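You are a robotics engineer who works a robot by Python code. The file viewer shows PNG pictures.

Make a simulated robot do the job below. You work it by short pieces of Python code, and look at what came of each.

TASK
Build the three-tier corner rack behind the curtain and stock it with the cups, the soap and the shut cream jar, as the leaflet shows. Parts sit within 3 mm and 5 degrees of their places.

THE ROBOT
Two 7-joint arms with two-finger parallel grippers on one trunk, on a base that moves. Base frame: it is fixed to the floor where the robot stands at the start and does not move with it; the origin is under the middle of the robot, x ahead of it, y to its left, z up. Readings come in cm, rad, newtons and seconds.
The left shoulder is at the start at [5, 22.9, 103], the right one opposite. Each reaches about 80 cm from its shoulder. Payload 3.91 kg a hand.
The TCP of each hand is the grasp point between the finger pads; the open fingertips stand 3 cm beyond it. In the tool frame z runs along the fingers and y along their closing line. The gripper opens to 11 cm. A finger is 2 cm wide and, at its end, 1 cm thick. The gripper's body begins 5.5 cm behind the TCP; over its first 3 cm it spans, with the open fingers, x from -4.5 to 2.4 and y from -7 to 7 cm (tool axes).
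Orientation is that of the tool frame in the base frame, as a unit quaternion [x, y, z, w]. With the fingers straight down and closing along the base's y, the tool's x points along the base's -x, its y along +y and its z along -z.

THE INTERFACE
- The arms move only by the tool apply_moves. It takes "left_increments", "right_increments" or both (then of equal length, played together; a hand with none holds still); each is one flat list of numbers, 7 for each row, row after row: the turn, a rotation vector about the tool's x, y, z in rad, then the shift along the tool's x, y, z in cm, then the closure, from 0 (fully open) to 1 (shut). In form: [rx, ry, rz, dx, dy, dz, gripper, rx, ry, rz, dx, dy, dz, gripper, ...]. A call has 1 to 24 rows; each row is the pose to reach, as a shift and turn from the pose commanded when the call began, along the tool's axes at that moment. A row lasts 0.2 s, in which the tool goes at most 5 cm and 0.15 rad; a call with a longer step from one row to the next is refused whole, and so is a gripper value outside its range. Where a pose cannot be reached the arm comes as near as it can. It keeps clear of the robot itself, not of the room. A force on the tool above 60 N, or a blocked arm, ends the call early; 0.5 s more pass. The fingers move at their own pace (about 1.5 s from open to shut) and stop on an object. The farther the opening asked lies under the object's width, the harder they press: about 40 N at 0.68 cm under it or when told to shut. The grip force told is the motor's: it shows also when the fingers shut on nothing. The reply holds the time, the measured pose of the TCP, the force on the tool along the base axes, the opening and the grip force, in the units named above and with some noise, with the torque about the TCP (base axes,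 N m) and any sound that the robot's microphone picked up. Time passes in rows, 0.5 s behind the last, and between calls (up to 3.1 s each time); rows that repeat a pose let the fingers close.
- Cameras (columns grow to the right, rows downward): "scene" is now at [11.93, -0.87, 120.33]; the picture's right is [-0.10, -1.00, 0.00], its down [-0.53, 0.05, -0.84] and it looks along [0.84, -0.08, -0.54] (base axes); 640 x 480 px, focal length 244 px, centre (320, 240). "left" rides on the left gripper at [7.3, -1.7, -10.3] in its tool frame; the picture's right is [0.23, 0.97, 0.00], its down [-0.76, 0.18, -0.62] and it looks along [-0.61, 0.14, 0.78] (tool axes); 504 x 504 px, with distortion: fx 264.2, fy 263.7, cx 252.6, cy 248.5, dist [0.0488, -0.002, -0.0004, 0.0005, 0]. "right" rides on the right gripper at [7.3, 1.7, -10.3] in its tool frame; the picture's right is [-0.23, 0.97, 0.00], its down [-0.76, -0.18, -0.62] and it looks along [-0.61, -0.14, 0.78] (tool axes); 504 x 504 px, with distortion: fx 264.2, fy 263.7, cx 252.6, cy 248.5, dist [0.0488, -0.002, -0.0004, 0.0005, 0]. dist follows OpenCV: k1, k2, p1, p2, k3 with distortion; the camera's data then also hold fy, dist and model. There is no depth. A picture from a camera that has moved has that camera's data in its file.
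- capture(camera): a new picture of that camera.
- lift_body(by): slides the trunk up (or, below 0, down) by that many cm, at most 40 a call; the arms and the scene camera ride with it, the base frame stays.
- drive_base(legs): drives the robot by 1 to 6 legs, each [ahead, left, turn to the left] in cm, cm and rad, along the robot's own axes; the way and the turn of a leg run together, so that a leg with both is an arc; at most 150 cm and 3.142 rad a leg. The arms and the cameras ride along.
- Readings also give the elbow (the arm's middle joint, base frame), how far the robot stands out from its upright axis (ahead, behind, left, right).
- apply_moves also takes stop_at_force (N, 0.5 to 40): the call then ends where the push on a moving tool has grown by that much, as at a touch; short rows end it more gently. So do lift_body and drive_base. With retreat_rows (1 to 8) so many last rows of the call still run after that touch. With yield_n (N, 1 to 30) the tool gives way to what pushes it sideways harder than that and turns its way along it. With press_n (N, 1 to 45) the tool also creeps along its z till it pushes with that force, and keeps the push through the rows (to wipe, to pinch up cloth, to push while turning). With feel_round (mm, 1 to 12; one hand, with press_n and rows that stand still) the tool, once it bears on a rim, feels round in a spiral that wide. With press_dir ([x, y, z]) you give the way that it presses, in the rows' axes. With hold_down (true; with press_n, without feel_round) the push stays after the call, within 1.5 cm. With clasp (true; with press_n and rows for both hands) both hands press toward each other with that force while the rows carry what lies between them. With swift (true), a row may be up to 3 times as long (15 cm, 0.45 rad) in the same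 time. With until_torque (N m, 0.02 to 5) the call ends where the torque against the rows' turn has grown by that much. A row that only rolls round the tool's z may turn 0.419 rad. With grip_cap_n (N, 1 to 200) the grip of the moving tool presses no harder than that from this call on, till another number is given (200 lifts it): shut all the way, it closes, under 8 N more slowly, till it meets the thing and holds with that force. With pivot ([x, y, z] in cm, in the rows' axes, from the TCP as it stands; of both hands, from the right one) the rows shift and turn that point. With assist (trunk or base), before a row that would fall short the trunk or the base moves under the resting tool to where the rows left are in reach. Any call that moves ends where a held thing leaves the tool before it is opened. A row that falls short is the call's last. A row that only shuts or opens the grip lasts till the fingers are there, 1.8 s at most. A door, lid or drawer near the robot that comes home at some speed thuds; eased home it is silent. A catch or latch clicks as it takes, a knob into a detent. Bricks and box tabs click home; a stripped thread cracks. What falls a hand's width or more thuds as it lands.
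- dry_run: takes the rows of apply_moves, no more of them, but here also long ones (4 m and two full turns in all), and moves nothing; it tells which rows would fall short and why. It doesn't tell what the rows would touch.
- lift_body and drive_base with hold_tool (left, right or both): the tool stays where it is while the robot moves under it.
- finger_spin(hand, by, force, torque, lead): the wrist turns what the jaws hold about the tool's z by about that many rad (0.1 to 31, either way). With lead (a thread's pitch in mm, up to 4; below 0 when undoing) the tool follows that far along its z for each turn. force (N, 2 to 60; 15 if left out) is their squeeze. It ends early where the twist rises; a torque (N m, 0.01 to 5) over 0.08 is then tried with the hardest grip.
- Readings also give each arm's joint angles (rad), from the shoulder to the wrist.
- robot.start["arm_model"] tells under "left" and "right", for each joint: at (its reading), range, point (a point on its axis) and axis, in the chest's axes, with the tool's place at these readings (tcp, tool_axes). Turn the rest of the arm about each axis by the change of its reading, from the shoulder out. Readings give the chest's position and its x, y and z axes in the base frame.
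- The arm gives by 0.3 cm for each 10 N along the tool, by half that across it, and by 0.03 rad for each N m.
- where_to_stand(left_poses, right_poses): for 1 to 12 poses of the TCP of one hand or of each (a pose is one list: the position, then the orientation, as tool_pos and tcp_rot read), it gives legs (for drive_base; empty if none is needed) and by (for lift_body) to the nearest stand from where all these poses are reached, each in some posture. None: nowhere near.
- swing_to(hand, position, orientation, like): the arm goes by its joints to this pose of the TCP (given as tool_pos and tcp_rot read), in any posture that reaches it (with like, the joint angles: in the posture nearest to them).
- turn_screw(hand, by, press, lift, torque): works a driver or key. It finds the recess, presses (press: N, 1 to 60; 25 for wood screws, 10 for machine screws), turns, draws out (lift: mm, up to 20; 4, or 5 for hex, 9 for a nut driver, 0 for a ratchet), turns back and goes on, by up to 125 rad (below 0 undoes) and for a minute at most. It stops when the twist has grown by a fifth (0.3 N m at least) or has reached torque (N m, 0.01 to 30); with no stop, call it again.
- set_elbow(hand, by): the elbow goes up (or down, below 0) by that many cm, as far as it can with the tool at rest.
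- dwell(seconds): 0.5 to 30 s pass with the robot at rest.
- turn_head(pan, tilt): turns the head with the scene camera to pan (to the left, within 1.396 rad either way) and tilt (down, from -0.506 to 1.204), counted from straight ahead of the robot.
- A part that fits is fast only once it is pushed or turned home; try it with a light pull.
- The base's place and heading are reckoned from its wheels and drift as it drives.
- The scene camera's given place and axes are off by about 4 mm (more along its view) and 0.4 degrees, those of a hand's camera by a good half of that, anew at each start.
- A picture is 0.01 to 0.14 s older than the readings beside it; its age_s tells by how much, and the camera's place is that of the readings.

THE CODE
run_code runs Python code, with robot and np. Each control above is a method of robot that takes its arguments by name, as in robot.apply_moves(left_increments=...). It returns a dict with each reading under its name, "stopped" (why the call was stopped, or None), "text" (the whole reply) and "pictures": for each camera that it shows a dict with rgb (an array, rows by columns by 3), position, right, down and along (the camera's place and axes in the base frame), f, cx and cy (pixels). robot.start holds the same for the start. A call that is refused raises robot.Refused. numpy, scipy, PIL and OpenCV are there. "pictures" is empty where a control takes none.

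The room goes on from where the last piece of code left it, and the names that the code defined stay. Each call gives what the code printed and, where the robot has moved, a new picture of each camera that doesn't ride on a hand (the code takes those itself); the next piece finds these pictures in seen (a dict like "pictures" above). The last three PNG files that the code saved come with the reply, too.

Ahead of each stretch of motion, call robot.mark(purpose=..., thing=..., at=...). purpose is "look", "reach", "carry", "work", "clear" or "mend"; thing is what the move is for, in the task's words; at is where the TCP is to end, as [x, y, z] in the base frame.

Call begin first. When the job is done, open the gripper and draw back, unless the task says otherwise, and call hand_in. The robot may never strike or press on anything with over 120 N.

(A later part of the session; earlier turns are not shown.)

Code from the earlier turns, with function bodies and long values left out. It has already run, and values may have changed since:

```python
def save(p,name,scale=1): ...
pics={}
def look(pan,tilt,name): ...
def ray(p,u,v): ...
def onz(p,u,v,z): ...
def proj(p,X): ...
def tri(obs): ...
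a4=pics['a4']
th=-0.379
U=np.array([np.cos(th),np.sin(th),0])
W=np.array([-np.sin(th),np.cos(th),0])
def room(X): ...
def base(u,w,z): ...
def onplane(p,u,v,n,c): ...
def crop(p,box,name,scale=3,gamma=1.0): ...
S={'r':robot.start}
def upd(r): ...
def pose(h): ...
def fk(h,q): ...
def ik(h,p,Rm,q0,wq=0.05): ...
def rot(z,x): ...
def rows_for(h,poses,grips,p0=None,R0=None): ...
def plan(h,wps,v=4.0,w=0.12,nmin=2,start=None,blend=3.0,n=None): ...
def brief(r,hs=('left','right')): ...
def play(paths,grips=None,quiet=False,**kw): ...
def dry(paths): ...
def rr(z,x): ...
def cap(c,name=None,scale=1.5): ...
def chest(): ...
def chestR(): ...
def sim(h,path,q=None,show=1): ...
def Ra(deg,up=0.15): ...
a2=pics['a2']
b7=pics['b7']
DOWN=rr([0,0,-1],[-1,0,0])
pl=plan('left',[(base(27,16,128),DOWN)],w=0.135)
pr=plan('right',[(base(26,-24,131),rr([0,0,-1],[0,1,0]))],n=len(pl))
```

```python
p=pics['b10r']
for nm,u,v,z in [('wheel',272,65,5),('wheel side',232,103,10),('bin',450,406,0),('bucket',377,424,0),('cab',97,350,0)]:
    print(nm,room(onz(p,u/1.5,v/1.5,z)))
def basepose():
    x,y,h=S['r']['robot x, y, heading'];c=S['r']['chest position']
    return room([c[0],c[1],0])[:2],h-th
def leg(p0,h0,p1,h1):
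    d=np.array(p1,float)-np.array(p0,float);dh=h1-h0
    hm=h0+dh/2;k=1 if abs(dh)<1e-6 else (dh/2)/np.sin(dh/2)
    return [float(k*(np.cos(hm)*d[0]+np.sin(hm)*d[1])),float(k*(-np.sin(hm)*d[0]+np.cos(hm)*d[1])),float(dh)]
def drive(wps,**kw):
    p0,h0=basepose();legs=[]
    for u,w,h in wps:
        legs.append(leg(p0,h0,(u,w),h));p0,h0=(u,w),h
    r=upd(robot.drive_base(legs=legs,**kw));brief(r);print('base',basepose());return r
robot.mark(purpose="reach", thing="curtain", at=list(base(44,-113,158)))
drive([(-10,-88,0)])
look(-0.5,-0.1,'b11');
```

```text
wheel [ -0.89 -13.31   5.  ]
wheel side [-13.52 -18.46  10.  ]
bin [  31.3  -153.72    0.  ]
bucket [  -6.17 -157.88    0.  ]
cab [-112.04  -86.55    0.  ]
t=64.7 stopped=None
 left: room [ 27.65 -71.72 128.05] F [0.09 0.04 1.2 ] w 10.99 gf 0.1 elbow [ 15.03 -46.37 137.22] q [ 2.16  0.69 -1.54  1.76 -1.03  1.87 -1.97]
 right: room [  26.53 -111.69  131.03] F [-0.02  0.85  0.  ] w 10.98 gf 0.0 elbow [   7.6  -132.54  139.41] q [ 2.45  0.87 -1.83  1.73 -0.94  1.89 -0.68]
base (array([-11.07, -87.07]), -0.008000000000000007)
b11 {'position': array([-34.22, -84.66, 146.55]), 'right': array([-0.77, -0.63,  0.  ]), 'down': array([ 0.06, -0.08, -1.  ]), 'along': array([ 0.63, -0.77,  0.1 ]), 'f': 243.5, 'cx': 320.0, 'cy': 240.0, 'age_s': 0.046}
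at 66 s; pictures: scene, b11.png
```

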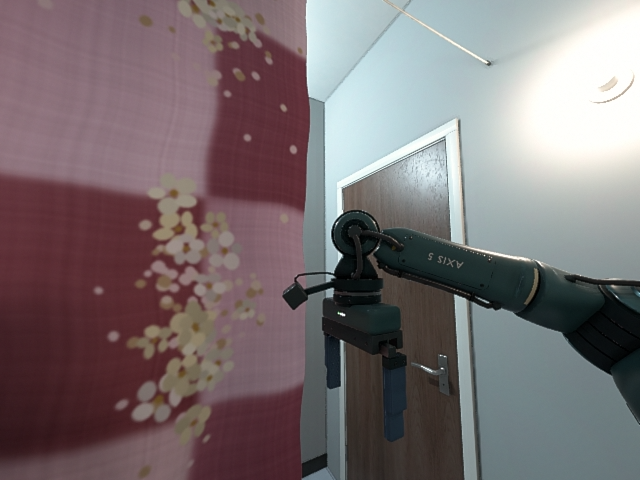

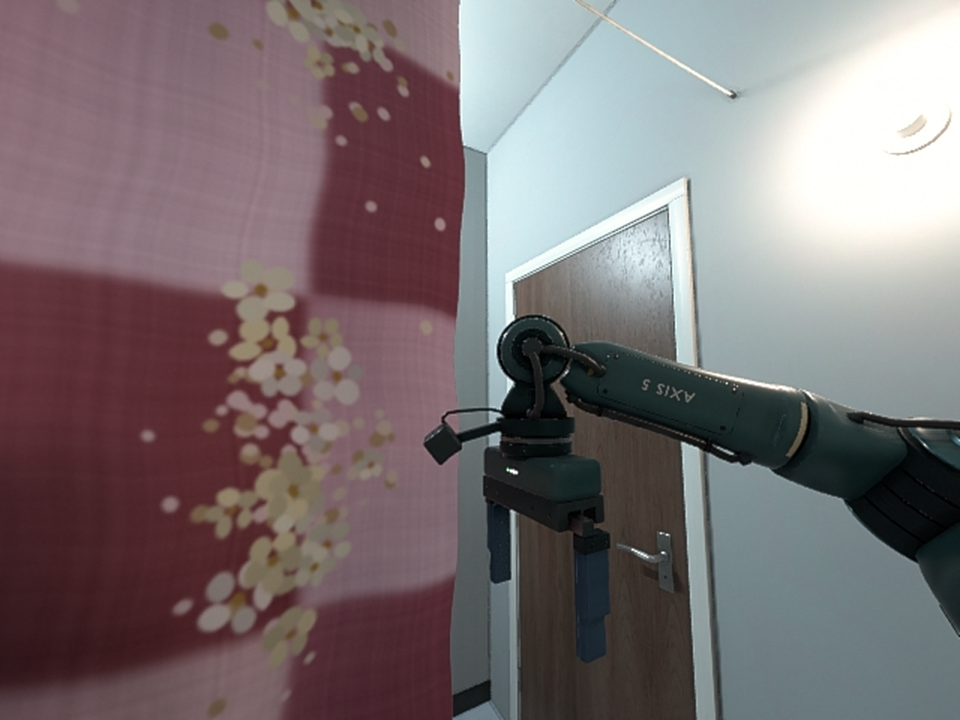

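```python
b11=pics['b11']
X,e=tri([(b11,456/1.5,317/1.5),(pics['a4'],562/1.5,283/1.5)]);print(room(X),e)
X,e=tri([(b11,454/1.5,582/1.5),(pics['a4'],563/1.5,402/1.5)]);print(room(X),e)
for u,v in [(460,50),(465,160),(456,317),(456,450),(454,582)]:
    print(room(onplane(b11,u/1.5,v/1.5,U,44)),room(onplane(b11,u/1.5,v/1.5,U,47)))
def Rg(deg,up=0.1):
    a=np.radians(deg);return rr([np.cos(a),np.sin(a),up],[0,0,1])
path=plan('right',[(base(34,-122,148),rr([0.3,0.6,-0.55],[0,0,1])),(base(41,-123,160),Rg(62))],w=0.13,blend=8)
sim('right',path,show=2);dry({'right':path});
```

```text
[  43.84 -111.74  159.01] [1.75, 1.75]
[  43.87 -111.78  124.06] [0.83, 0.83]
[  44.   -112.58  197.53] [  47.   -114.02  200.96]
[  44.   -113.48  180.53] [  47.   -114.98  182.83]
[  44.   -112.22  157.34] [  47.   -113.63  158.06]
[  44.   -112.34  139.52] [  47.   -113.76  139.05]
[  44.   -112.18  123.07] [  47.   -113.59  121.49]
0 tcp [  27.01 -112.35  132.12] elb [   7.2  -132.93  139.06] wr [  26.7  -113.46  151.08] q [ 2.46  0.89 -1.82  1.69 -0.93  1.89 -0.69] e0.00
2 tcp [  28.92 -115.    136.47] elb [   6.19 -133.97  138.35] wr [  27.31 -120.15  154.69] q [ 2.47  0.94 -1.79  1.5  -0.87  1.87 -0.71] e0.00
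4 tcp [  30.84 -117.64  140.82] elb [   5.85 -134.29  138.1 ] wr [  27.55 -126.39  157.36] q [ 2.48  0.96 -1.75  1.3  -0.81  1.84 -0.72] e0.00
6 tcp [  32.77 -120.2   145.16] elb [   6.05 -134.08  138.28] wr [  27.54 -131.89  159.19] q [ 2.47  0.95 -1.72  1.1  -0.74  1.8  -0.7 ] e0.00
8 tcp [  34.83 -121.86  149.3 ] elb [   6.83 -133.49  138.54] wr [  27.76 -135.88  160.  ] q [ 2.44  0.92 -1.67  0.91 -0.66  1.72 -0.69] e0.00
10 tcp [  37.05 -122.44  153.23] elb [   8.25 -132.68  138.5 ] wr [  28.86 -138.34  159.64] q [ 2.39  0.88 -1.6   0.76 -0.55  1.61 -0.74] e0.00
12 tcp [  39.31 -122.76  157.1 ] elb [   9.95 -131.58  138.38] wr [  30.52 -139.52  158.82] q [ 2.32  0.83 -1.51  0.63 -0.44  1.49 -0.79] e0.00
14 tcp [  41. -123.  160.] elb [  11.45 -130.37  138.37] wr [  32.12 -139.69  158.11] q [ 2.27  0.77 -1.44  0.53 -0.35  1.39 -0.84] e0.00
DRY: every row is in reach
at 66 s; pictures: scene
```

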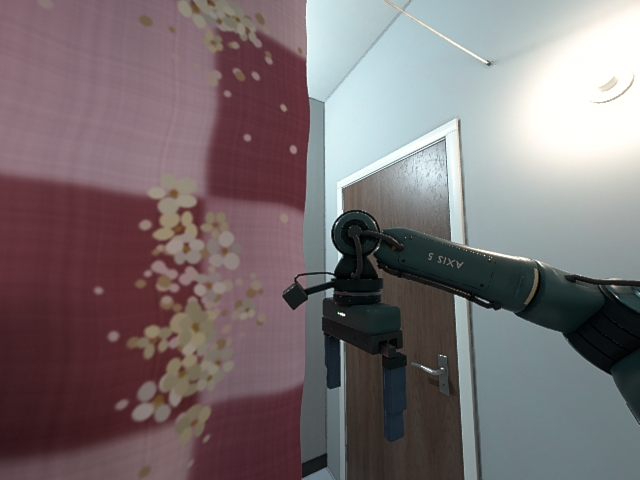

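```python
path=plan('right',[(base(34,-121,148),rr([0.3,0.6,-0.55],[0,0,1])),(base(43,-120,159),Rg(62)),(base(44.5,-109.5,160),Rg(68))],w=0.13,blend=4)
sim('right',path,show=4);dry({'right':path})
r=play({'right':path+[path[-1]]},{'right':[0]*len(path)+[1]})
cap('right','b12r');
```

```text
0 tcp [  27.   -112.28  132.1 ] elb [   7.23 -132.9   139.08] wr [  26.7  -113.37  151.07] q [ 2.46  0.89 -1.82  1.69 -0.93  1.89 -0.69] e0.00
4 tcp [  30.77 -116.98  140.66] elb [   5.94 -134.18  138.21] wr [  27.54 -125.61  157.28] q [ 2.48  0.95 -1.75  1.32 -0.81  1.83 -0.7 ] e0.00
8 tcp [  34.84 -120.84  148.98] elb [   6.8  -133.52  138.53] wr [  27.87 -134.7   159.95] q [ 2.45  0.92 -1.68  0.95 -0.67  1.7  -0.67] e0.00
12 tcp [  40.53 -120.27  155.98] elb [  10.25 -131.7   137.88] wr [  31.78 -136.99  158.18] q [ 2.3   0.83 -1.52  0.73 -0.45  1.41 -0.78] e0.00
16 tcp [  44.23 -111.39  159.82] elb [  14.15 -127.81  138.21] wr [  36.82 -128.79  157.93] q [ 2.2   0.67 -1.42  0.71 -0.31  1.17 -0.82] e0.00
17 tcp [  44.5 -109.5  160. ] elb [  14.68 -126.97  138.44] wr [  37.42 -127.03  158.11] q [ 2.19  0.64 -1.42  0.71 -0.31  1.15 -0.82] e0.00
DRY: every row is in reach
t=72.0 stopped=None
 right: room [  44.35 -109.24  159.67] F [0.08 1.43 0.  ] w 0.2 gf 39.9 elbow [  14.76 -127.21  138.21] q [ 2.18  0.64 -1.4   0.73 -0.33  1.15 -0.81]
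  >> right joints allow a turn about the tool's z of: [4.014, -2.269]
at 73 s; pictures: scene, b12r.png
```

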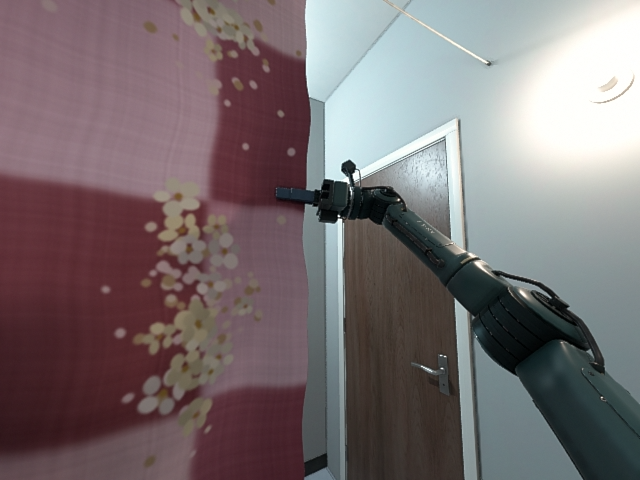

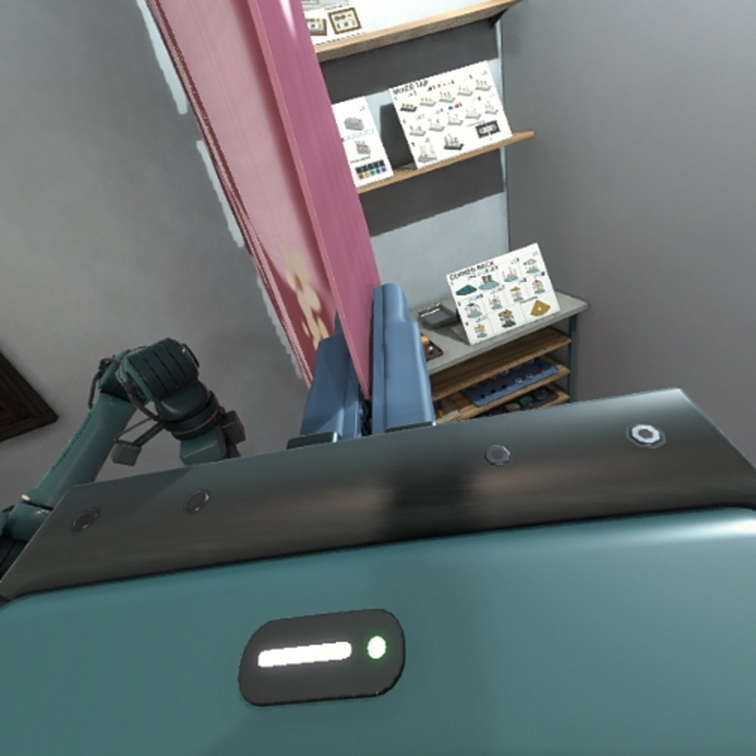

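```python
robot.mark(purpose="work", thing="curtain", at=list(base(44,-91,160)))
path=plan('right',[(base(44,-91,160),Rg(68))],v=3)
r=play({'right':path},stop_at_force=12)
look(-0.15,-0.45,'b13');
```

```text
t=79.5 stopped=stopped in row 7 (right hand): the force on the tool changed by as much as was asked; the commanded pose now lies on the row's line, as far along as the tool got
 right: room [ 43.92 -95.9  161.03] F [-1.12 -4.21  7.  ] w 0.2 gf 40.1 elbow [  16.22 -124.03  139.77] q [ 2.19  0.53 -1.43  0.96 -0.37  0.78 -0.71]
  >> right joints allow a turn about the tool's z of: [4.189, -2.443]
  >> stopped in row 7 (right hand): the force on the tool changed by as much as was asked; the commanded pose now lies on the row's line, as far along as the tool got
b13 {'position': array([-33.79, -81.51, 149.48]), 'right': array([-0.51, -0.86, -0.  ]), 'down': array([ 0.38, -0.22, -0.9 ]), 'along': array([ 0.77, -0.46,  0.44]), 'f': 243.5, 'cx': 320.0, 'cy': 240.0, 'age_s': 0.033}
at 82 s; pictures: scene, b13.png
```

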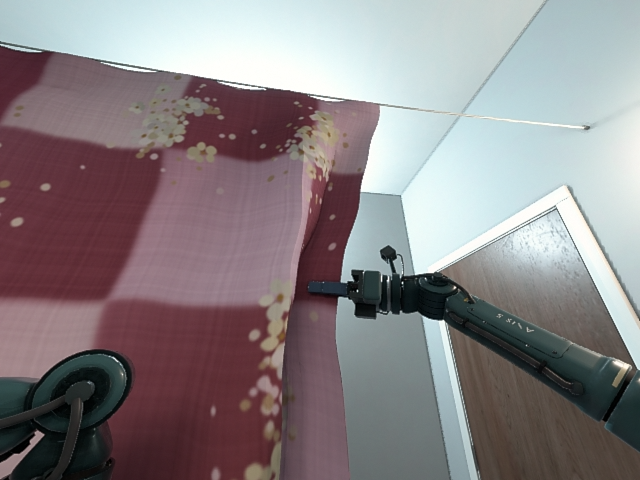

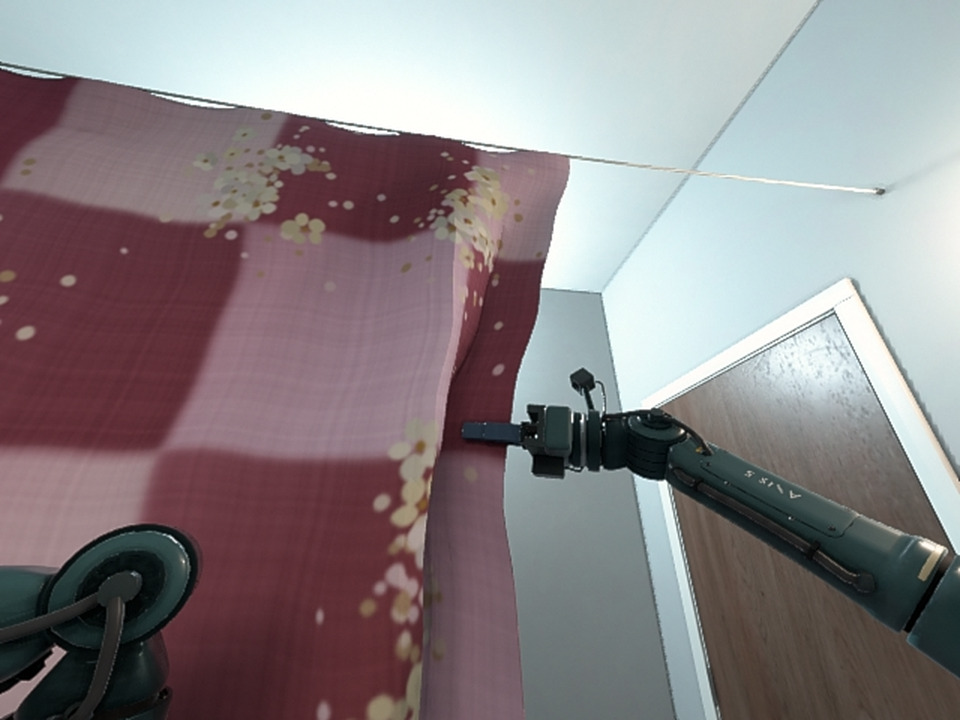

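```python
b13=pics['b13']
for u,v in [(570,156),(520,150),(462,143),(402,133),(326,122),(287,115),(238,106),(150,93),(78,78),(882,191)]:
    print('b13',room(onplane(b13,u/1.5,v/1.5,U,44)))
for u,v in [(597,2),(662,36),(702,52),(720,64),(765,82),(798,98),(830,112),(850,117)]:
    print('a2',room(onplane(a2,u/1.5,v/1.5,U,44)))
print('a4 end',room(onplane(a4,610/1.5,203/1.5,U,44)),room(onplane(a4,557/1.5,108/1.5,U,44)))
crop(b13,(280,70,420,150),'c1.png',7)
crop(b13,(520,100,620,150),'c2.png',7)
```

```text
b13 [  44.   -114.01  219.17]
b13 [  44.   -103.53  218.64]
b13 [ 44.   -91.96 218.06]
b13 [ 44.   -80.54 218.3 ]
b13 [ 44.   -66.84 218.11]
b13 [ 44.   -60.03 218.4 ]
b13 [ 44.   -51.7  218.81]
b13 [ 44.   -37.66 218.66]
b13 [ 44.   -26.33 219.7 ]
b13 [  44.   -193.17  224.13]
a2 [ 44.   -37.07 220.1 ]
a2 [ 44.   -52.84 218.71]
a2 [ 44.   -64.01 219.72]
a2 [ 44.   -68.82 218.27]
a2 [ 44.   -83.19 219.46]
a2 [ 44.   -94.29 219.18]
a2 [  44.   -106.21  219.58]
a2 [  44.   -115.14  221.64]
a4 end [  44.   -185.23  220.89] [  44.   -111.25  218.14]
at 82 s; pictures: c1.png, c2.png
```

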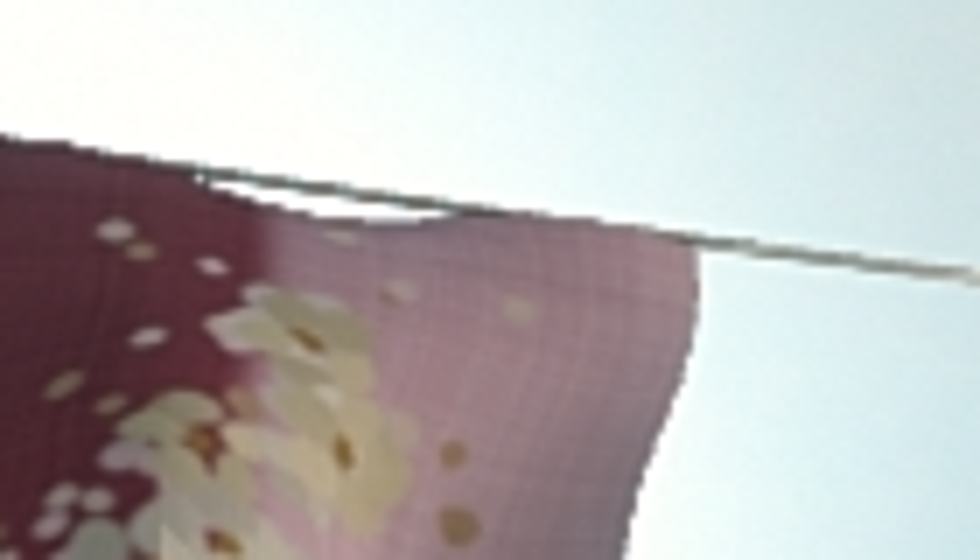

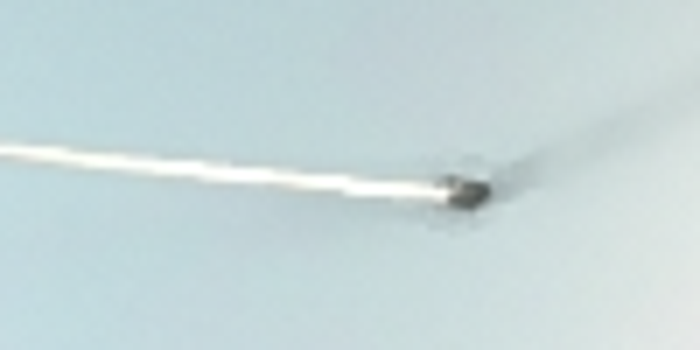

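```python
robot.mark(purpose="clear", thing="curtain", at=list(base(28,-105,135)))
p0,R0=pose('right')
path=plan('right',[(base(44,-107,160),Rg(68))],v=4)
path2=plan('right',[(base(41,-121,158),Rg(62)),(base(30,-119,146),rr([0.45,0.45,-0.6],[-0.3,0.9,0.3]))],start=path[-1],w=0.13,blend=4)
sim('right',path+path2,show=3)
r=play({'right':path+[path[-1]]+path2},{'right':[1]*len(path)+[0.3]*(len(path2)+1)})
cap('right','b14r');look(-1.1,0.35,'b14');
```

```text
0 tcp [ 43.93 -97.75 160.86] elb [  15.71 -124.8   139.32] wr [  36.73 -115.18  158.53] q [ 2.19  0.55 -1.43  0.95 -0.36  0.82 -0.72] e0.00
3 tcp [  44. -107.  160.] elb [  14.58 -127.42  138.2 ] wr [  36.92 -124.53  158.11] q [ 2.18  0.65 -1.4   0.82 -0.34  1.06 -0.79] e0.00
6 tcp [  42.02 -116.23  158.68] elb [  11.6  -131.64  136.52] wr [  33.75 -133.23  156.79] q [ 2.2   0.82 -1.41  0.85 -0.35  1.16 -0.79] e0.00
9 tcp [  39.16 -120.67  155.99] elb [   9.26 -133.59  136.17] wr [  30.55 -137.57  157.03] q [ 2.25  0.91 -1.44  0.86 -0.45  1.34 -0.89] e0.00
12 tcp [  35.93 -120.08  152.47] elb [   7.11 -134.79  136.36] wr [  27.37 -135.92  158.54] q [ 2.34  0.97 -1.49  1.01 -0.62  1.48 -1.02] e0.00
15 tcp [  32.69 -119.49  148.94] elb [   4.86 -136.    136.14] wr [  23.67 -132.58  159.34] q [ 2.42  1.04 -1.53  1.23 -0.81  1.57 -1.13] e0.00
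18 tcp [  30. -119.  146.] elb [   3.11 -136.9   135.69] wr [  20.22 -128.78  159.03] q [ 2.49  1.1  -1.55  1.44 -0.97  1.63 -1.19] e0.00
t=87.5 stopped=None
 right: room [  30.19 -118.98  145.92] F [0.3  0.33 0.4 ] w 7.72 gf 0.1 elbow [   3.45 -136.6   135.56] q [ 2.47  1.1  -1.53  1.44 -0.98  1.65 -1.2 ]
  >> right joints allow a turn about the tool's z of: [4.363, -1.745]
b14 {'position': array([-39.02, -87.22, 142.53]), 'right': array([-1.  , -0.08,  0.  ]), 'down': array([-0.03,  0.34, -0.94]), 'along': array([ 0.08, -0.94, -0.34]), 'f': 243.5, 'cx': 320.0, 'cy': 240.0, 'age_s': 0.036}
at 89 s; pictures: scene, b14r.png, b14.png
```

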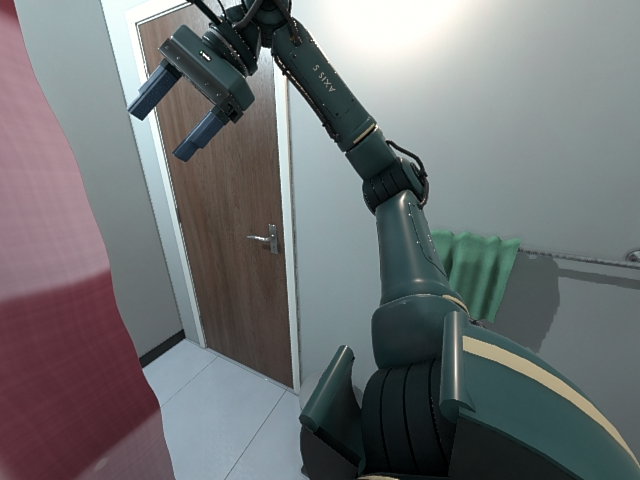

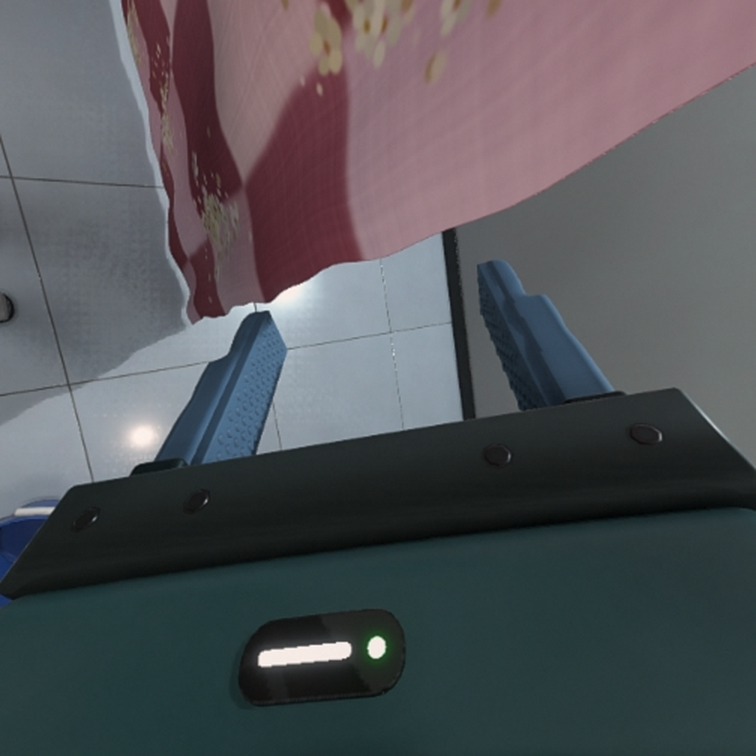

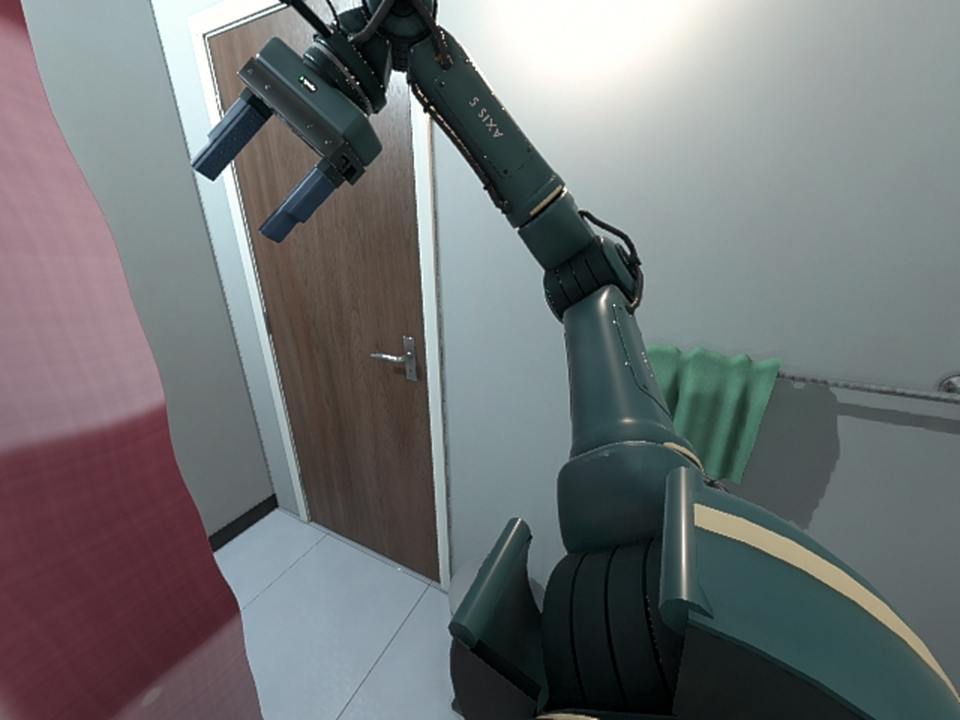

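```python
b14=pics['b14'];p=pics['b14r']
for nm,u,v in [('door R',448,590),('door L',305,522),('corner',277,509),('back base',215,552),('bin pedal',458,710)]:
    print(nm,room(onz(b14,u/1.5,v/1.5,0)))
for nm,u,v in [('towel R top',780,358),('towel R bot',738,483),('rail R',950,383),('handle',371,355)]:
    print(nm,room(onplane(b14,u/1.5,v/1.5,W,-181)))
for nm,u,v,z in [('bucket',30,502,25),('wheel',13,307,4),('hem corner',192,325,10),('back',447,300,0)]:
    print(nm,room(onz(p,u/1.5,v/1.5,z)))
print('bin top', [room(onplane(a4,u/1.5,v/1.5,W,-170)) for u,v in [(618,628),(688,645),(655,632)]])
print('rail', [room(onplane(a4,u/1.5,v/1.5,W,-180)) for u,v in [(718,423),(935,430),(740,490)]])
print('bin', [room(onplane(b14,u/1.5,v/1.5,W,-170)) for u,v in [(449,595),(470,560),(452,700)]])
```

```text
door R [  57.18 -188.1     0.  ]
door L [ 142.3  -187.36    0.  ]
corner [ 163.56 -187.02    0.  ]
back base [ 164.22 -155.86    0.  ]
bin pedal [  33.42 -154.94    0.  ]
towel R top [ -26.25 -181.    118.59]
towel R bot [ -25.47 -181.     88.9 ]
rail R [ -49.44 -181.    117.85]
handle [  78.82 -181.    102.77]
bucket [  -3.83 -150.98   25.  ]
wheel [  -1.08 -100.5     4.  ]
hem corner [  41.69 -110.93   10.  ]
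back [ 162.8  -112.47    0.  ]
bin top [array([  43.82, -170.  ,   32.95]), array([  19.03, -170.  ,   34.85]), array([  30.08, -170.  ,   35.82])]
rail [array([   5.2 , -180.  ,  115.92]), array([ -51.72, -180.  ,  115.95]), array([  -0.48, -180.  ,   90.98])]
bin [array([  44.91, -170.  ,   25.7 ]), array([  36.67, -170.  ,   45.63]), array([  45.5 , -170.  ,  -32.02])]
at 89 s; pictures: none, as the robot has not moved
```

```python
robot.mark(purpose="reach", thing="corner rack", at=list(base(25,-104,128)))
pr=plan('right',[(base(25,-104,128),DOWN)],w=0.135)
sim('right',pr,show=4)
r=play({'right':pr},{'right':0.0})
drive([(-4,-122,np.radians(-58))])
look(1.1,0.35,'b15');
print(S['r']['text'])
```

```text
0 tcp [  29.98 -118.36  145.17] elb [   3.55 -136.65  135.66] wr [  20.83 -128.05  158.71] q [ 2.46  1.09 -1.53  1.45 -0.97  1.66 -1.24] e0.00
4 tcp [  28.25 -113.36  139.2 ] elb [   5.7  -135.67  135.84] wr [  23.46 -121.63  155.62] q [ 2.37  1.03 -1.53  1.59 -0.91  1.75 -1.53] e0.00
8 tcp [  26.52 -108.37  133.23] elb [   8.93 -133.4   136.75] wr [  25.08 -112.87  151.63] q [ 2.29  0.91 -1.55  1.74 -0.92  1.81 -1.78] e0.00
12 tcp [  25. -104.  128.] elb [  12.61 -129.8   137.8 ] wr [  25. -104.  147.] q [ 2.22  0.75 -1.57  1.86 -0.97  1.84 -1.96] e0.00
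t=92.0 stopped=None
 right: room [  24.88 -104.05  127.98] F [-0.7   0.69  0.3 ] w 10.99 gf 0.0 elbow [  12.3  -129.67  138.16] q [ 2.25  0.75 -1.61  1.85 -0.95  1.84 -1.97]
  >> right joints allow a turn about the tool's z of: [5.411, -1.047]
t=102.4 stopped=None
 left: room [  29.   -147.64  128.05] F [-0.3  -1.41  0.  ] w 10.99 gf 0.1 elbow [  44.79 -123.68  137.55] q [ 2.16  0.69 -1.54  1.76 -1.03  1.87 -1.97]
 right: room [  -0.33 -161.65  128.09] F [ 0.13 -0.06  0.4 ] w 10.99 gf 0.0 elbow [ -28.75 -163.62  138.12] q [ 2.25  0.75 -1.61  1.85 -0.95  1.84 -1.97]
base (array([  -3.75, -121.83]), -1.051)
b15 {'position': array([ -39.24, -117.76,  142.41]), 'right': array([-0.33, -0.95,  0.  ]), 'down': array([-0.33,  0.11, -0.94]), 'along': array([ 0.89, -0.31, -0.34]), 'f': 243.5, 'cx': 320.0, 'cy': 240.0, 'age_s': 0.021}
time_s: 102.4
left_tool_pos: [-27.68, -147.89, 128.05]
left_tcp_rot: [0.652, 0.758, 0.001, 0.002]
left_force: [-0.8, -1.2, 0.0]
left_ft_torque: [-0.01, -0.02, -0.03]
left_gripper_width: 10.99
left_grasp_force: 0.1
left_joint angles: [2.162, 0.688, -1.538, 1.763, -1.03, 1.871, -1.965]
left_elbow: [-4.15, -131.47, 137.55]
right_tool_pos: [-60.12, -150.06, 128.09]
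right_tcp_rot: [0.653, 0.757, 0.002, -0.004]
right_force: [0.1, -0.1, 0.4]
right_ft_torque: [-0.01, -0.02, -0.03]
right_gripper_width: 10.99
right_grasp_force: 0.0
right_joint angles: [2.251, 0.749, -1.606, 1.848, -0.955, 1.838, -1.972]
right_elbow: [-87.25, -141.37, 138.12]
trunk travel left (down, up): [-45.1, 5.2]
robot x, y, heading: [-48.5, -111.68, -1.43]
stands out: [43.2, 29.5, 47.1, 48.7]
chest position: [-48.56, -111.8, 122.98]
chest axes: [[0.1402, -0.9901, -0.0003], [0.9901, 0.1402, 0.0006], [-0.0005, -0.0004, 1.0]]
head pan, tilt: [-1.101, 0.351]
at 105 s; pictures: scene, b15.png
```

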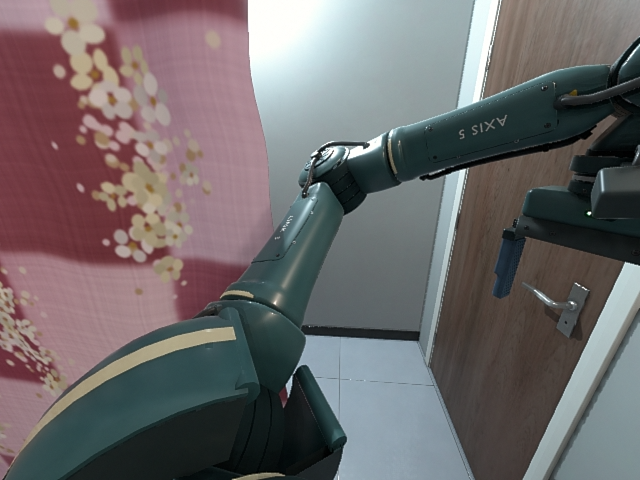

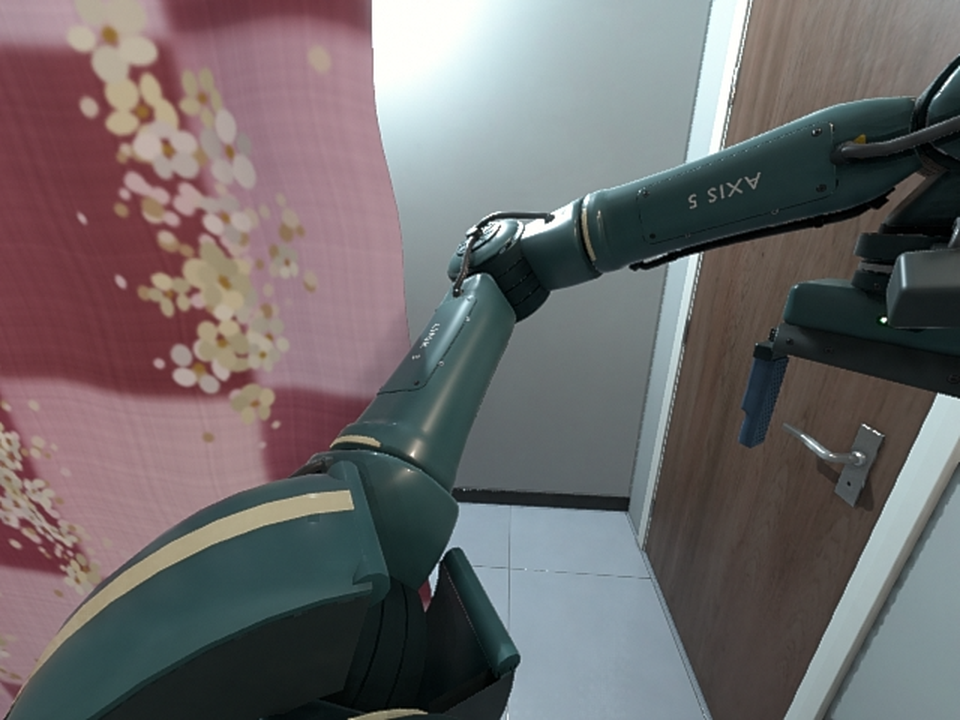

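```python
b15=pics['b15']
for nm,u,v in [('corner',628,512),('door',708,718),('back',460,503)]:
    print(nm,room(onz(b15,u/1.5,v/1.5,0)))
print(room(onplane(b15,405/1.5,300/1.5,U,44)),room(onplane(b15,372/1.5,20/1.5,U,44)))
robot.mark(purpose="reach", thing="corner rack", at=list(base(115,-150,128)))
drive([(15,-126,np.radians(-58)),(88,-126,np.radians(-45))])
look(1.39,0.2,'b16');
```

```text
corner [ 165.   -195.08    0.  ]
door [  78.21 -190.94    0.  ]
back [ 167.46 -105.34    0.  ]
[  44.   -114.47  135.31] [  44.   -113.39  158.14]
t=111.6 stopped=stopped in leg 1: the robot was blocked (the scanner: something stands in the base's way); the commanded pose is now the measured one
 left: room [  46.79 -150.58  128.03] F [ 0.8  -0.11  0.4 ] w 10.99 gf 0.0 elbow [  61.43 -126.25  137.03] q [ 2.16  0.69 -1.54  1.76 -1.03  1.87 -1.97]
 right: room [  17.74 -165.55  128.11] F [-0.52 -0.31 -0.9 ] w 10.99 gf 0.0 elbow [ -10.51 -168.71  138.19] q [ 2.25  0.75 -1.61  1.85 -0.95  1.84 -1.97]
  >> stops so far: 1
  >> stopped in leg 1: the robot was blocked (the scanner: something stands in the base's way); the commanded pose is now the measured one
base (array([  12.94, -125.98]), -1.009)
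b16 {'position': array([ -24.63, -124.8 ,  143.84]), 'right': array([-0., -1.,  0.]), 'down': array([-0.2 ,  0.  , -0.98]), 'along': array([ 0.98, -0.  , -0.2 ]), 'f': 243.5, 'cx': 320.0, 'cy': 240.0, 'age_s': 0.04}
at 113 s; pictures: scene, b16.png
```

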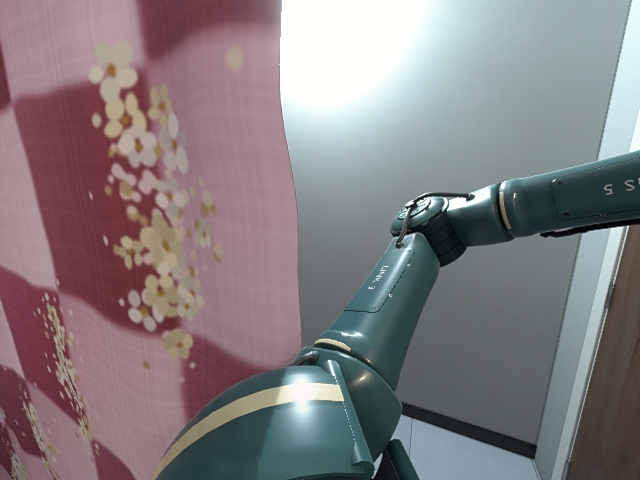

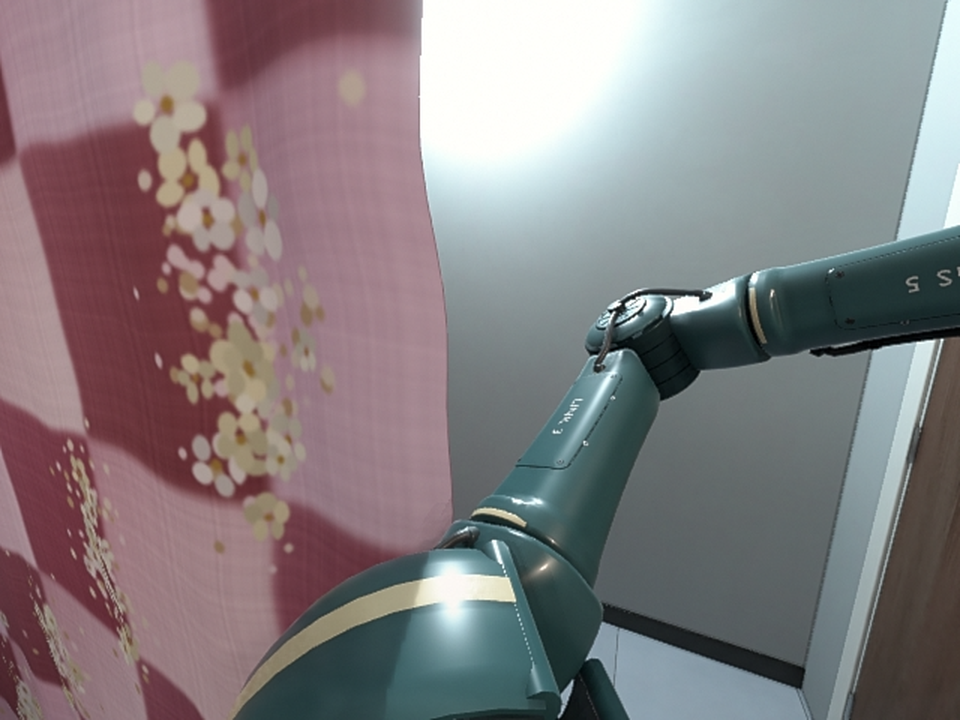

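```python
cap('right','b17r');cap('left','b17l');
print(S['r']['stands out'])
```

```text
[43.2, 29.5, 47.1, 48.6]
at 113 s; pictures: b17r.png, b17l.png
```

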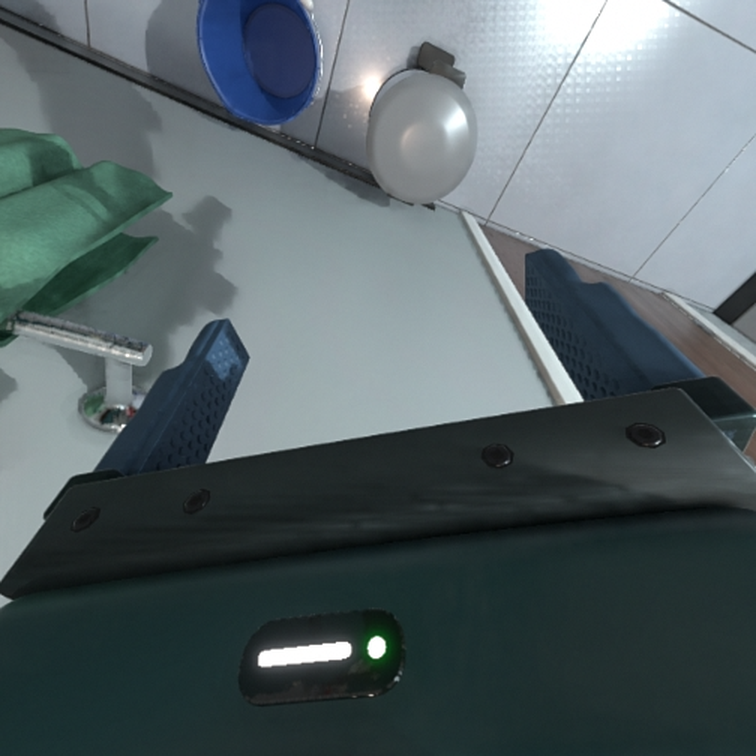

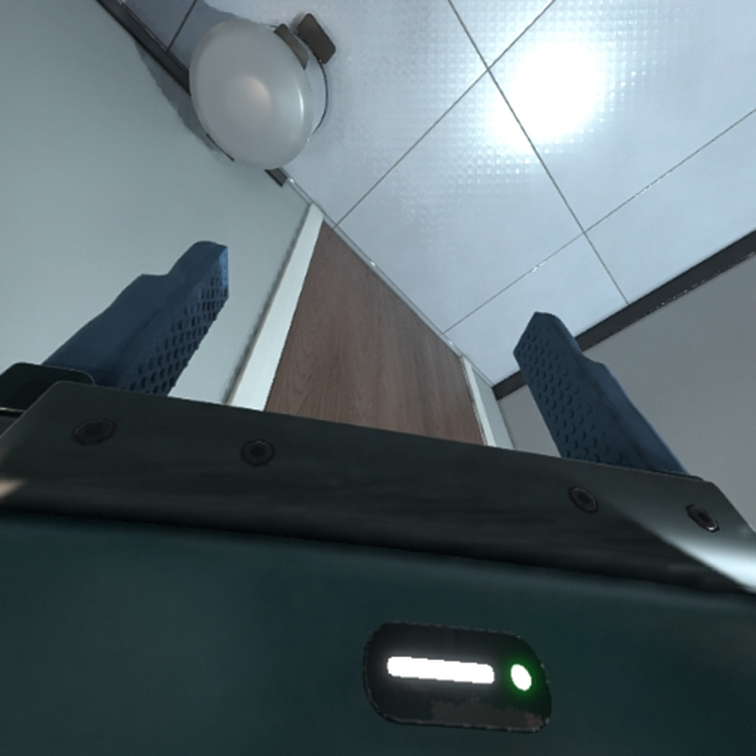

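```python
pr_,pl_=pics['b17r'],pics['b17l']
for nm,u,v,z in [('pedal a',424,42,3),('pedal b',455,57,3),('bucket rim',322,50,25),('bucket rim2',300,0,25),('bucket rim3',198,25,25),('wall',317,150,0),('wall2',488,222,0)]:
    X=room(onz(pr_,u/1.5,v/1.5,z));print(nm,X,np.linalg.norm(X[:2]-basepose()[0]))
X,e=tri([(pr_,424/1.5,42/1.5),(pl_,309/1.5,12/1.5)]);print(room(X),e)
X,e=tri([(pr_,422/1.5,135/1.5),(pl_,252/1.5,92/1.5)]);print(room(X),e)
```

```text
pedal a [  25.17 -153.09    3.  ] 29.737906943556904
pedal b [  34.02 -153.15    3.  ] 34.38520703764195
bucket rim [   3.14 -162.46   25.  ] 37.774959970204186
bucket rim2 [  -2.88 -156.57   25.  ] 34.436272748284956
bucket rim3 [ -22.26 -167.55   25.  ] 54.46429574031025
wall [   4.39 -186.06    0.  ] 60.681538576139936
wall2 [  64.06 -187.83    0.  ] 80.23938852639914
[  25.17 -152.95    2.31] [0.12, 0.12]
[  28.47 -168.56   36.28] [0.07, 0.07]
at 113 s; pictures: none, as the robot has not moved
```

```python
drive([(18,-120.5,np.radians(-58)),(50,-120.5,np.radians(-58)),(92,-126,np.radians(-40))])
look(1.39,0.2,'b18');
```

```text
t=143.1 stopped=None
 left: room [ 131.58 -138.33  127.95] F [ 0.24 -0.33 -0.9 ] w 10.99 gf 0.0 elbow [ 137.16 -110.62  137.14] q [ 2.16  0.69 -1.54  1.76 -1.03  1.87 -1.97]
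 right: room [ 109.19 -162.06  128.24] F [ 0.65 -0.28 -0.4 ] w 10.99 gf 0.0 elbow [  83.23 -174.08  138.19] q [ 2.25  0.75 -1.61  1.85 -0.95  1.84 -1.97]
  >> stops so far: 1
base (array([  91.67, -126.32]), -0.675)
b18 {'position': array([  48.71, -150.72,  143.84]), 'right': array([ 0.33, -0.94,  0.  ]), 'down': array([-0.19, -0.07, -0.98]), 'along': array([ 0.93,  0.32, -0.2 ]), 'f': 243.5, 'cx': 320.0, 'cy': 240.0, 'age_s': 0.03}
at 144 s; pictures: scene, b18.png
```

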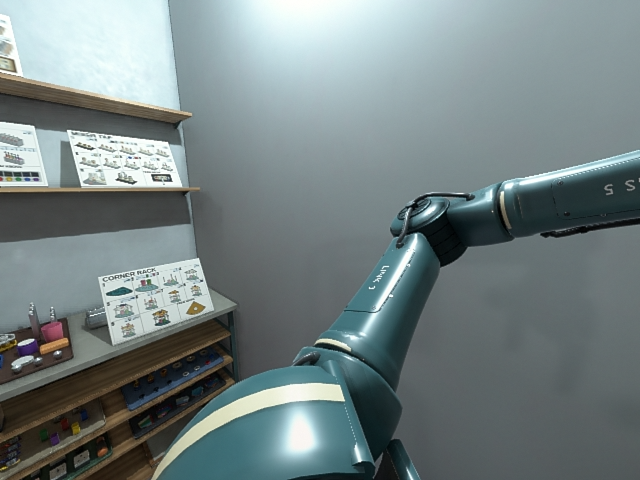

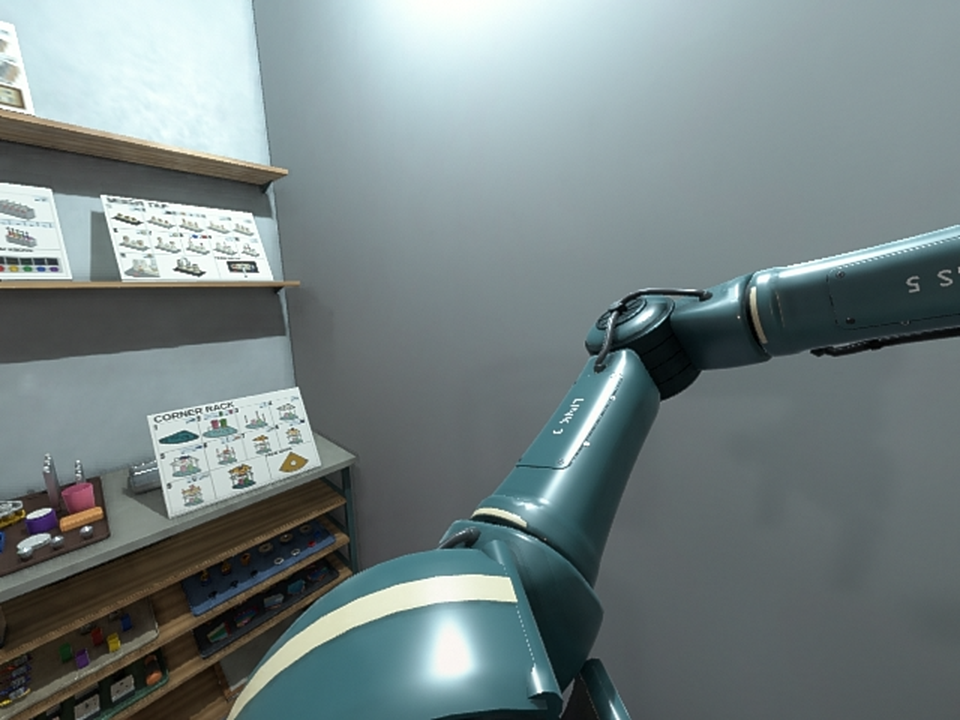

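```python
robot.mark(purpose="reach", thing="corner rack", at=list(base(118,-20,128)))
drive([(101,-113,np.radians(15)),(103,-90,np.radians(75)),(103,-58,np.radians(90))])
look(1.39,0.3,'b19');look(0.0,0.65,'b20');
```

```text
t=151.8 stopped=None
 left: room [ 83.46 -19.76 128.  ] F [ 1.06 -0.22  0.9 ] w 10.99 gf 0.0 elbow [ 58.7  -33.64 137.33] q [ 2.16  0.69 -1.54  1.76 -1.03  1.87 -1.97]
 right: room [116.04 -20.73 128.09] F [-0.45  0.04  0.2 ] w 10.99 gf 0.0 elbow [142.4  -32.03 138.1 ] q [ 2.25  0.75 -1.61  1.85 -0.95  1.84 -1.97]
  >> stops so far: 1
base (array([100.91, -57.72]), 1.62)
b19 {'position': array([ 65.14, -83.48, 142.87]), 'right': array([0.49, 0.87, 0.  ]), 'down': array([ 0.26, -0.15, -0.95]), 'along': array([-0.83,  0.47, -0.3 ]), 'f': 243.5, 'cx': 320.0, 'cy': 240.0, 'age_s': 0.022}
b20 {'position': array([ 76.22, -79.83, 139.67]), 'right': array([ 0.95, -0.33,  0.  ]), 'down': array([-0.2 , -0.57, -0.8 ]), 'along': array([ 0.26,  0.75, -0.6 ]), 'f': 243.5, 'cx': 320.0, 'cy': 240.0, 'age_s': 0.026}
at 155 s; pictures: scene, b19.png, b20.png
```

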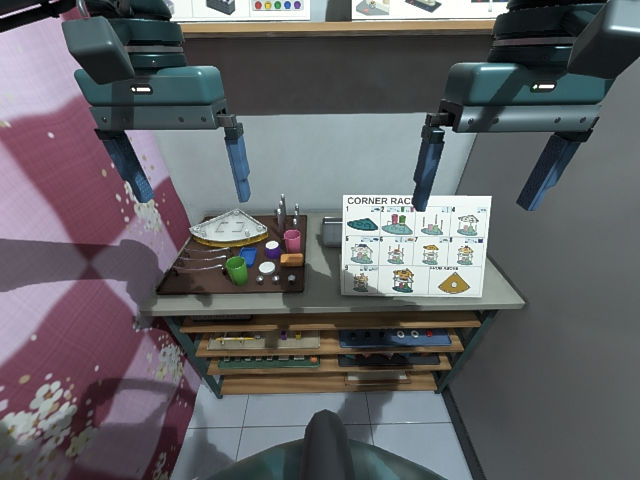

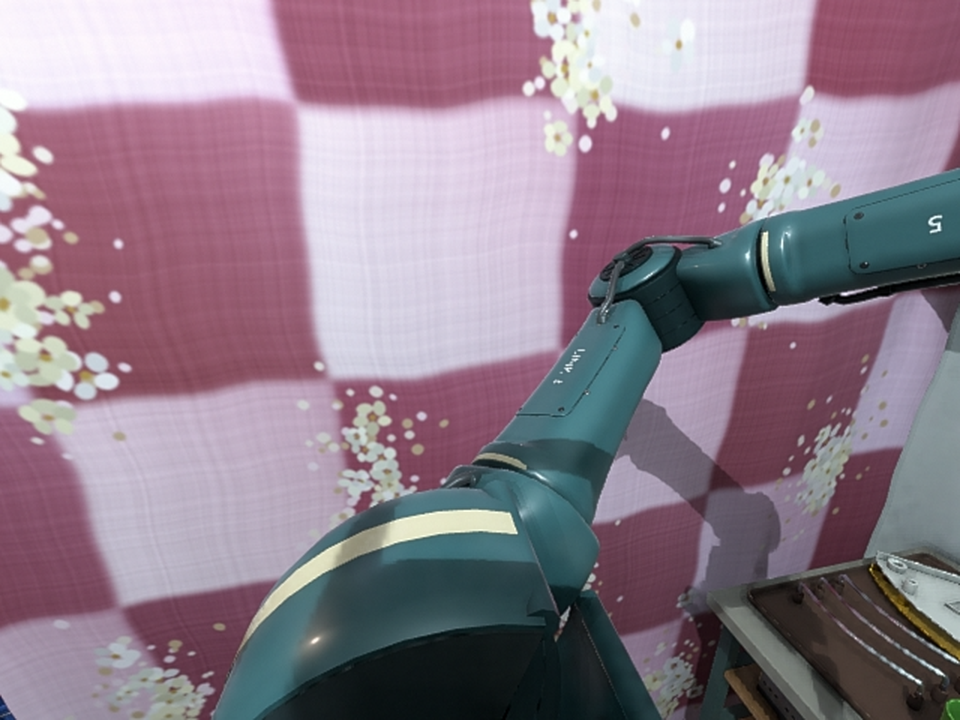

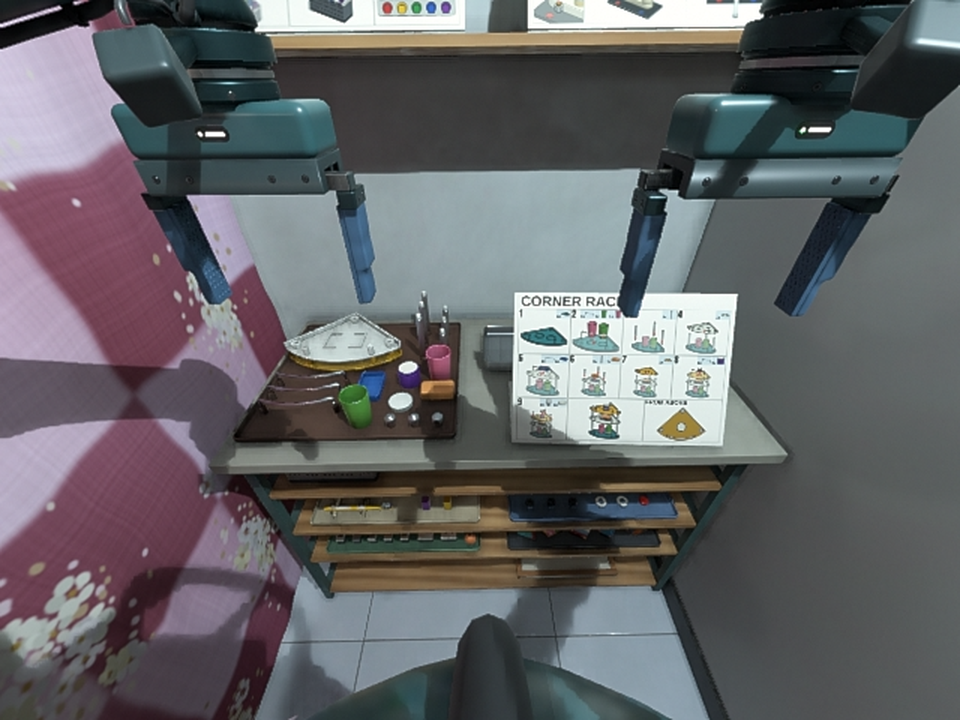

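```python
b20=pics['b20']
crop(b20,(335,188,500,303),'c1.png',6)
crop(b20,(150,185,350,305),'c2.png',5)
crop(pics['b5'],(180,290,360,480),'c3.png',5)
for nm,u,v in [('footL',330,598),('footR',657,590),('tile',373,592),('tile',365,641),('tile',555,637)]:
    print(nm,room(onz(b20,u/1.5,v/1.5,0)))
for z in (70,75,80):
    print(z,[room(onz(b20,u/1.5,v/1.5,z)) for u,v in [(208,465),(788,454),(465,322)]],[room(onz(b7,u/1.5,v/1.5,z)) for u,v in [(504,477),(262,460),(516,286)]])
```

```text
footL [46.96  1.52  0.  ]
footR [158.94   9.36   0.  ]
tile [61.06  4.04  0.  ]
tile [62.45 -9.77  0.  ]
tile [122.17  -5.86   0.  ]
70 [array([35.7,  3. , 70. ]), array([170.16,  12.57,  70.  ]), array([89.37, 68.31, 70.  ])] [array([61.51,  1.32, 70.  ]), array([61.32, 63.09, 70.  ]), array([195.69,  -0.69,  70.  ])]
75 [array([40.34, -0.51, 75.  ]), array([165.15,   8.37,  75.  ]), array([90.16, 60.11, 75.  ])] [array([57.16,  1.34, 75.  ]), array([56.99, 58.74, 75.  ]), array([181.83,  -0.52,  75.  ])]
80 [array([44.98, -4.03, 80.  ]), array([160.14,   4.17,  80.  ]), array([90.95, 51.91, 80.  ])] [array([52.82,  1.37, 80.  ]), array([52.66, 54.38, 80.  ]), array([167.97,  -0.35,  80.  ])]
at 155 s; pictures: c1.png, c2.png, c3.png
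```

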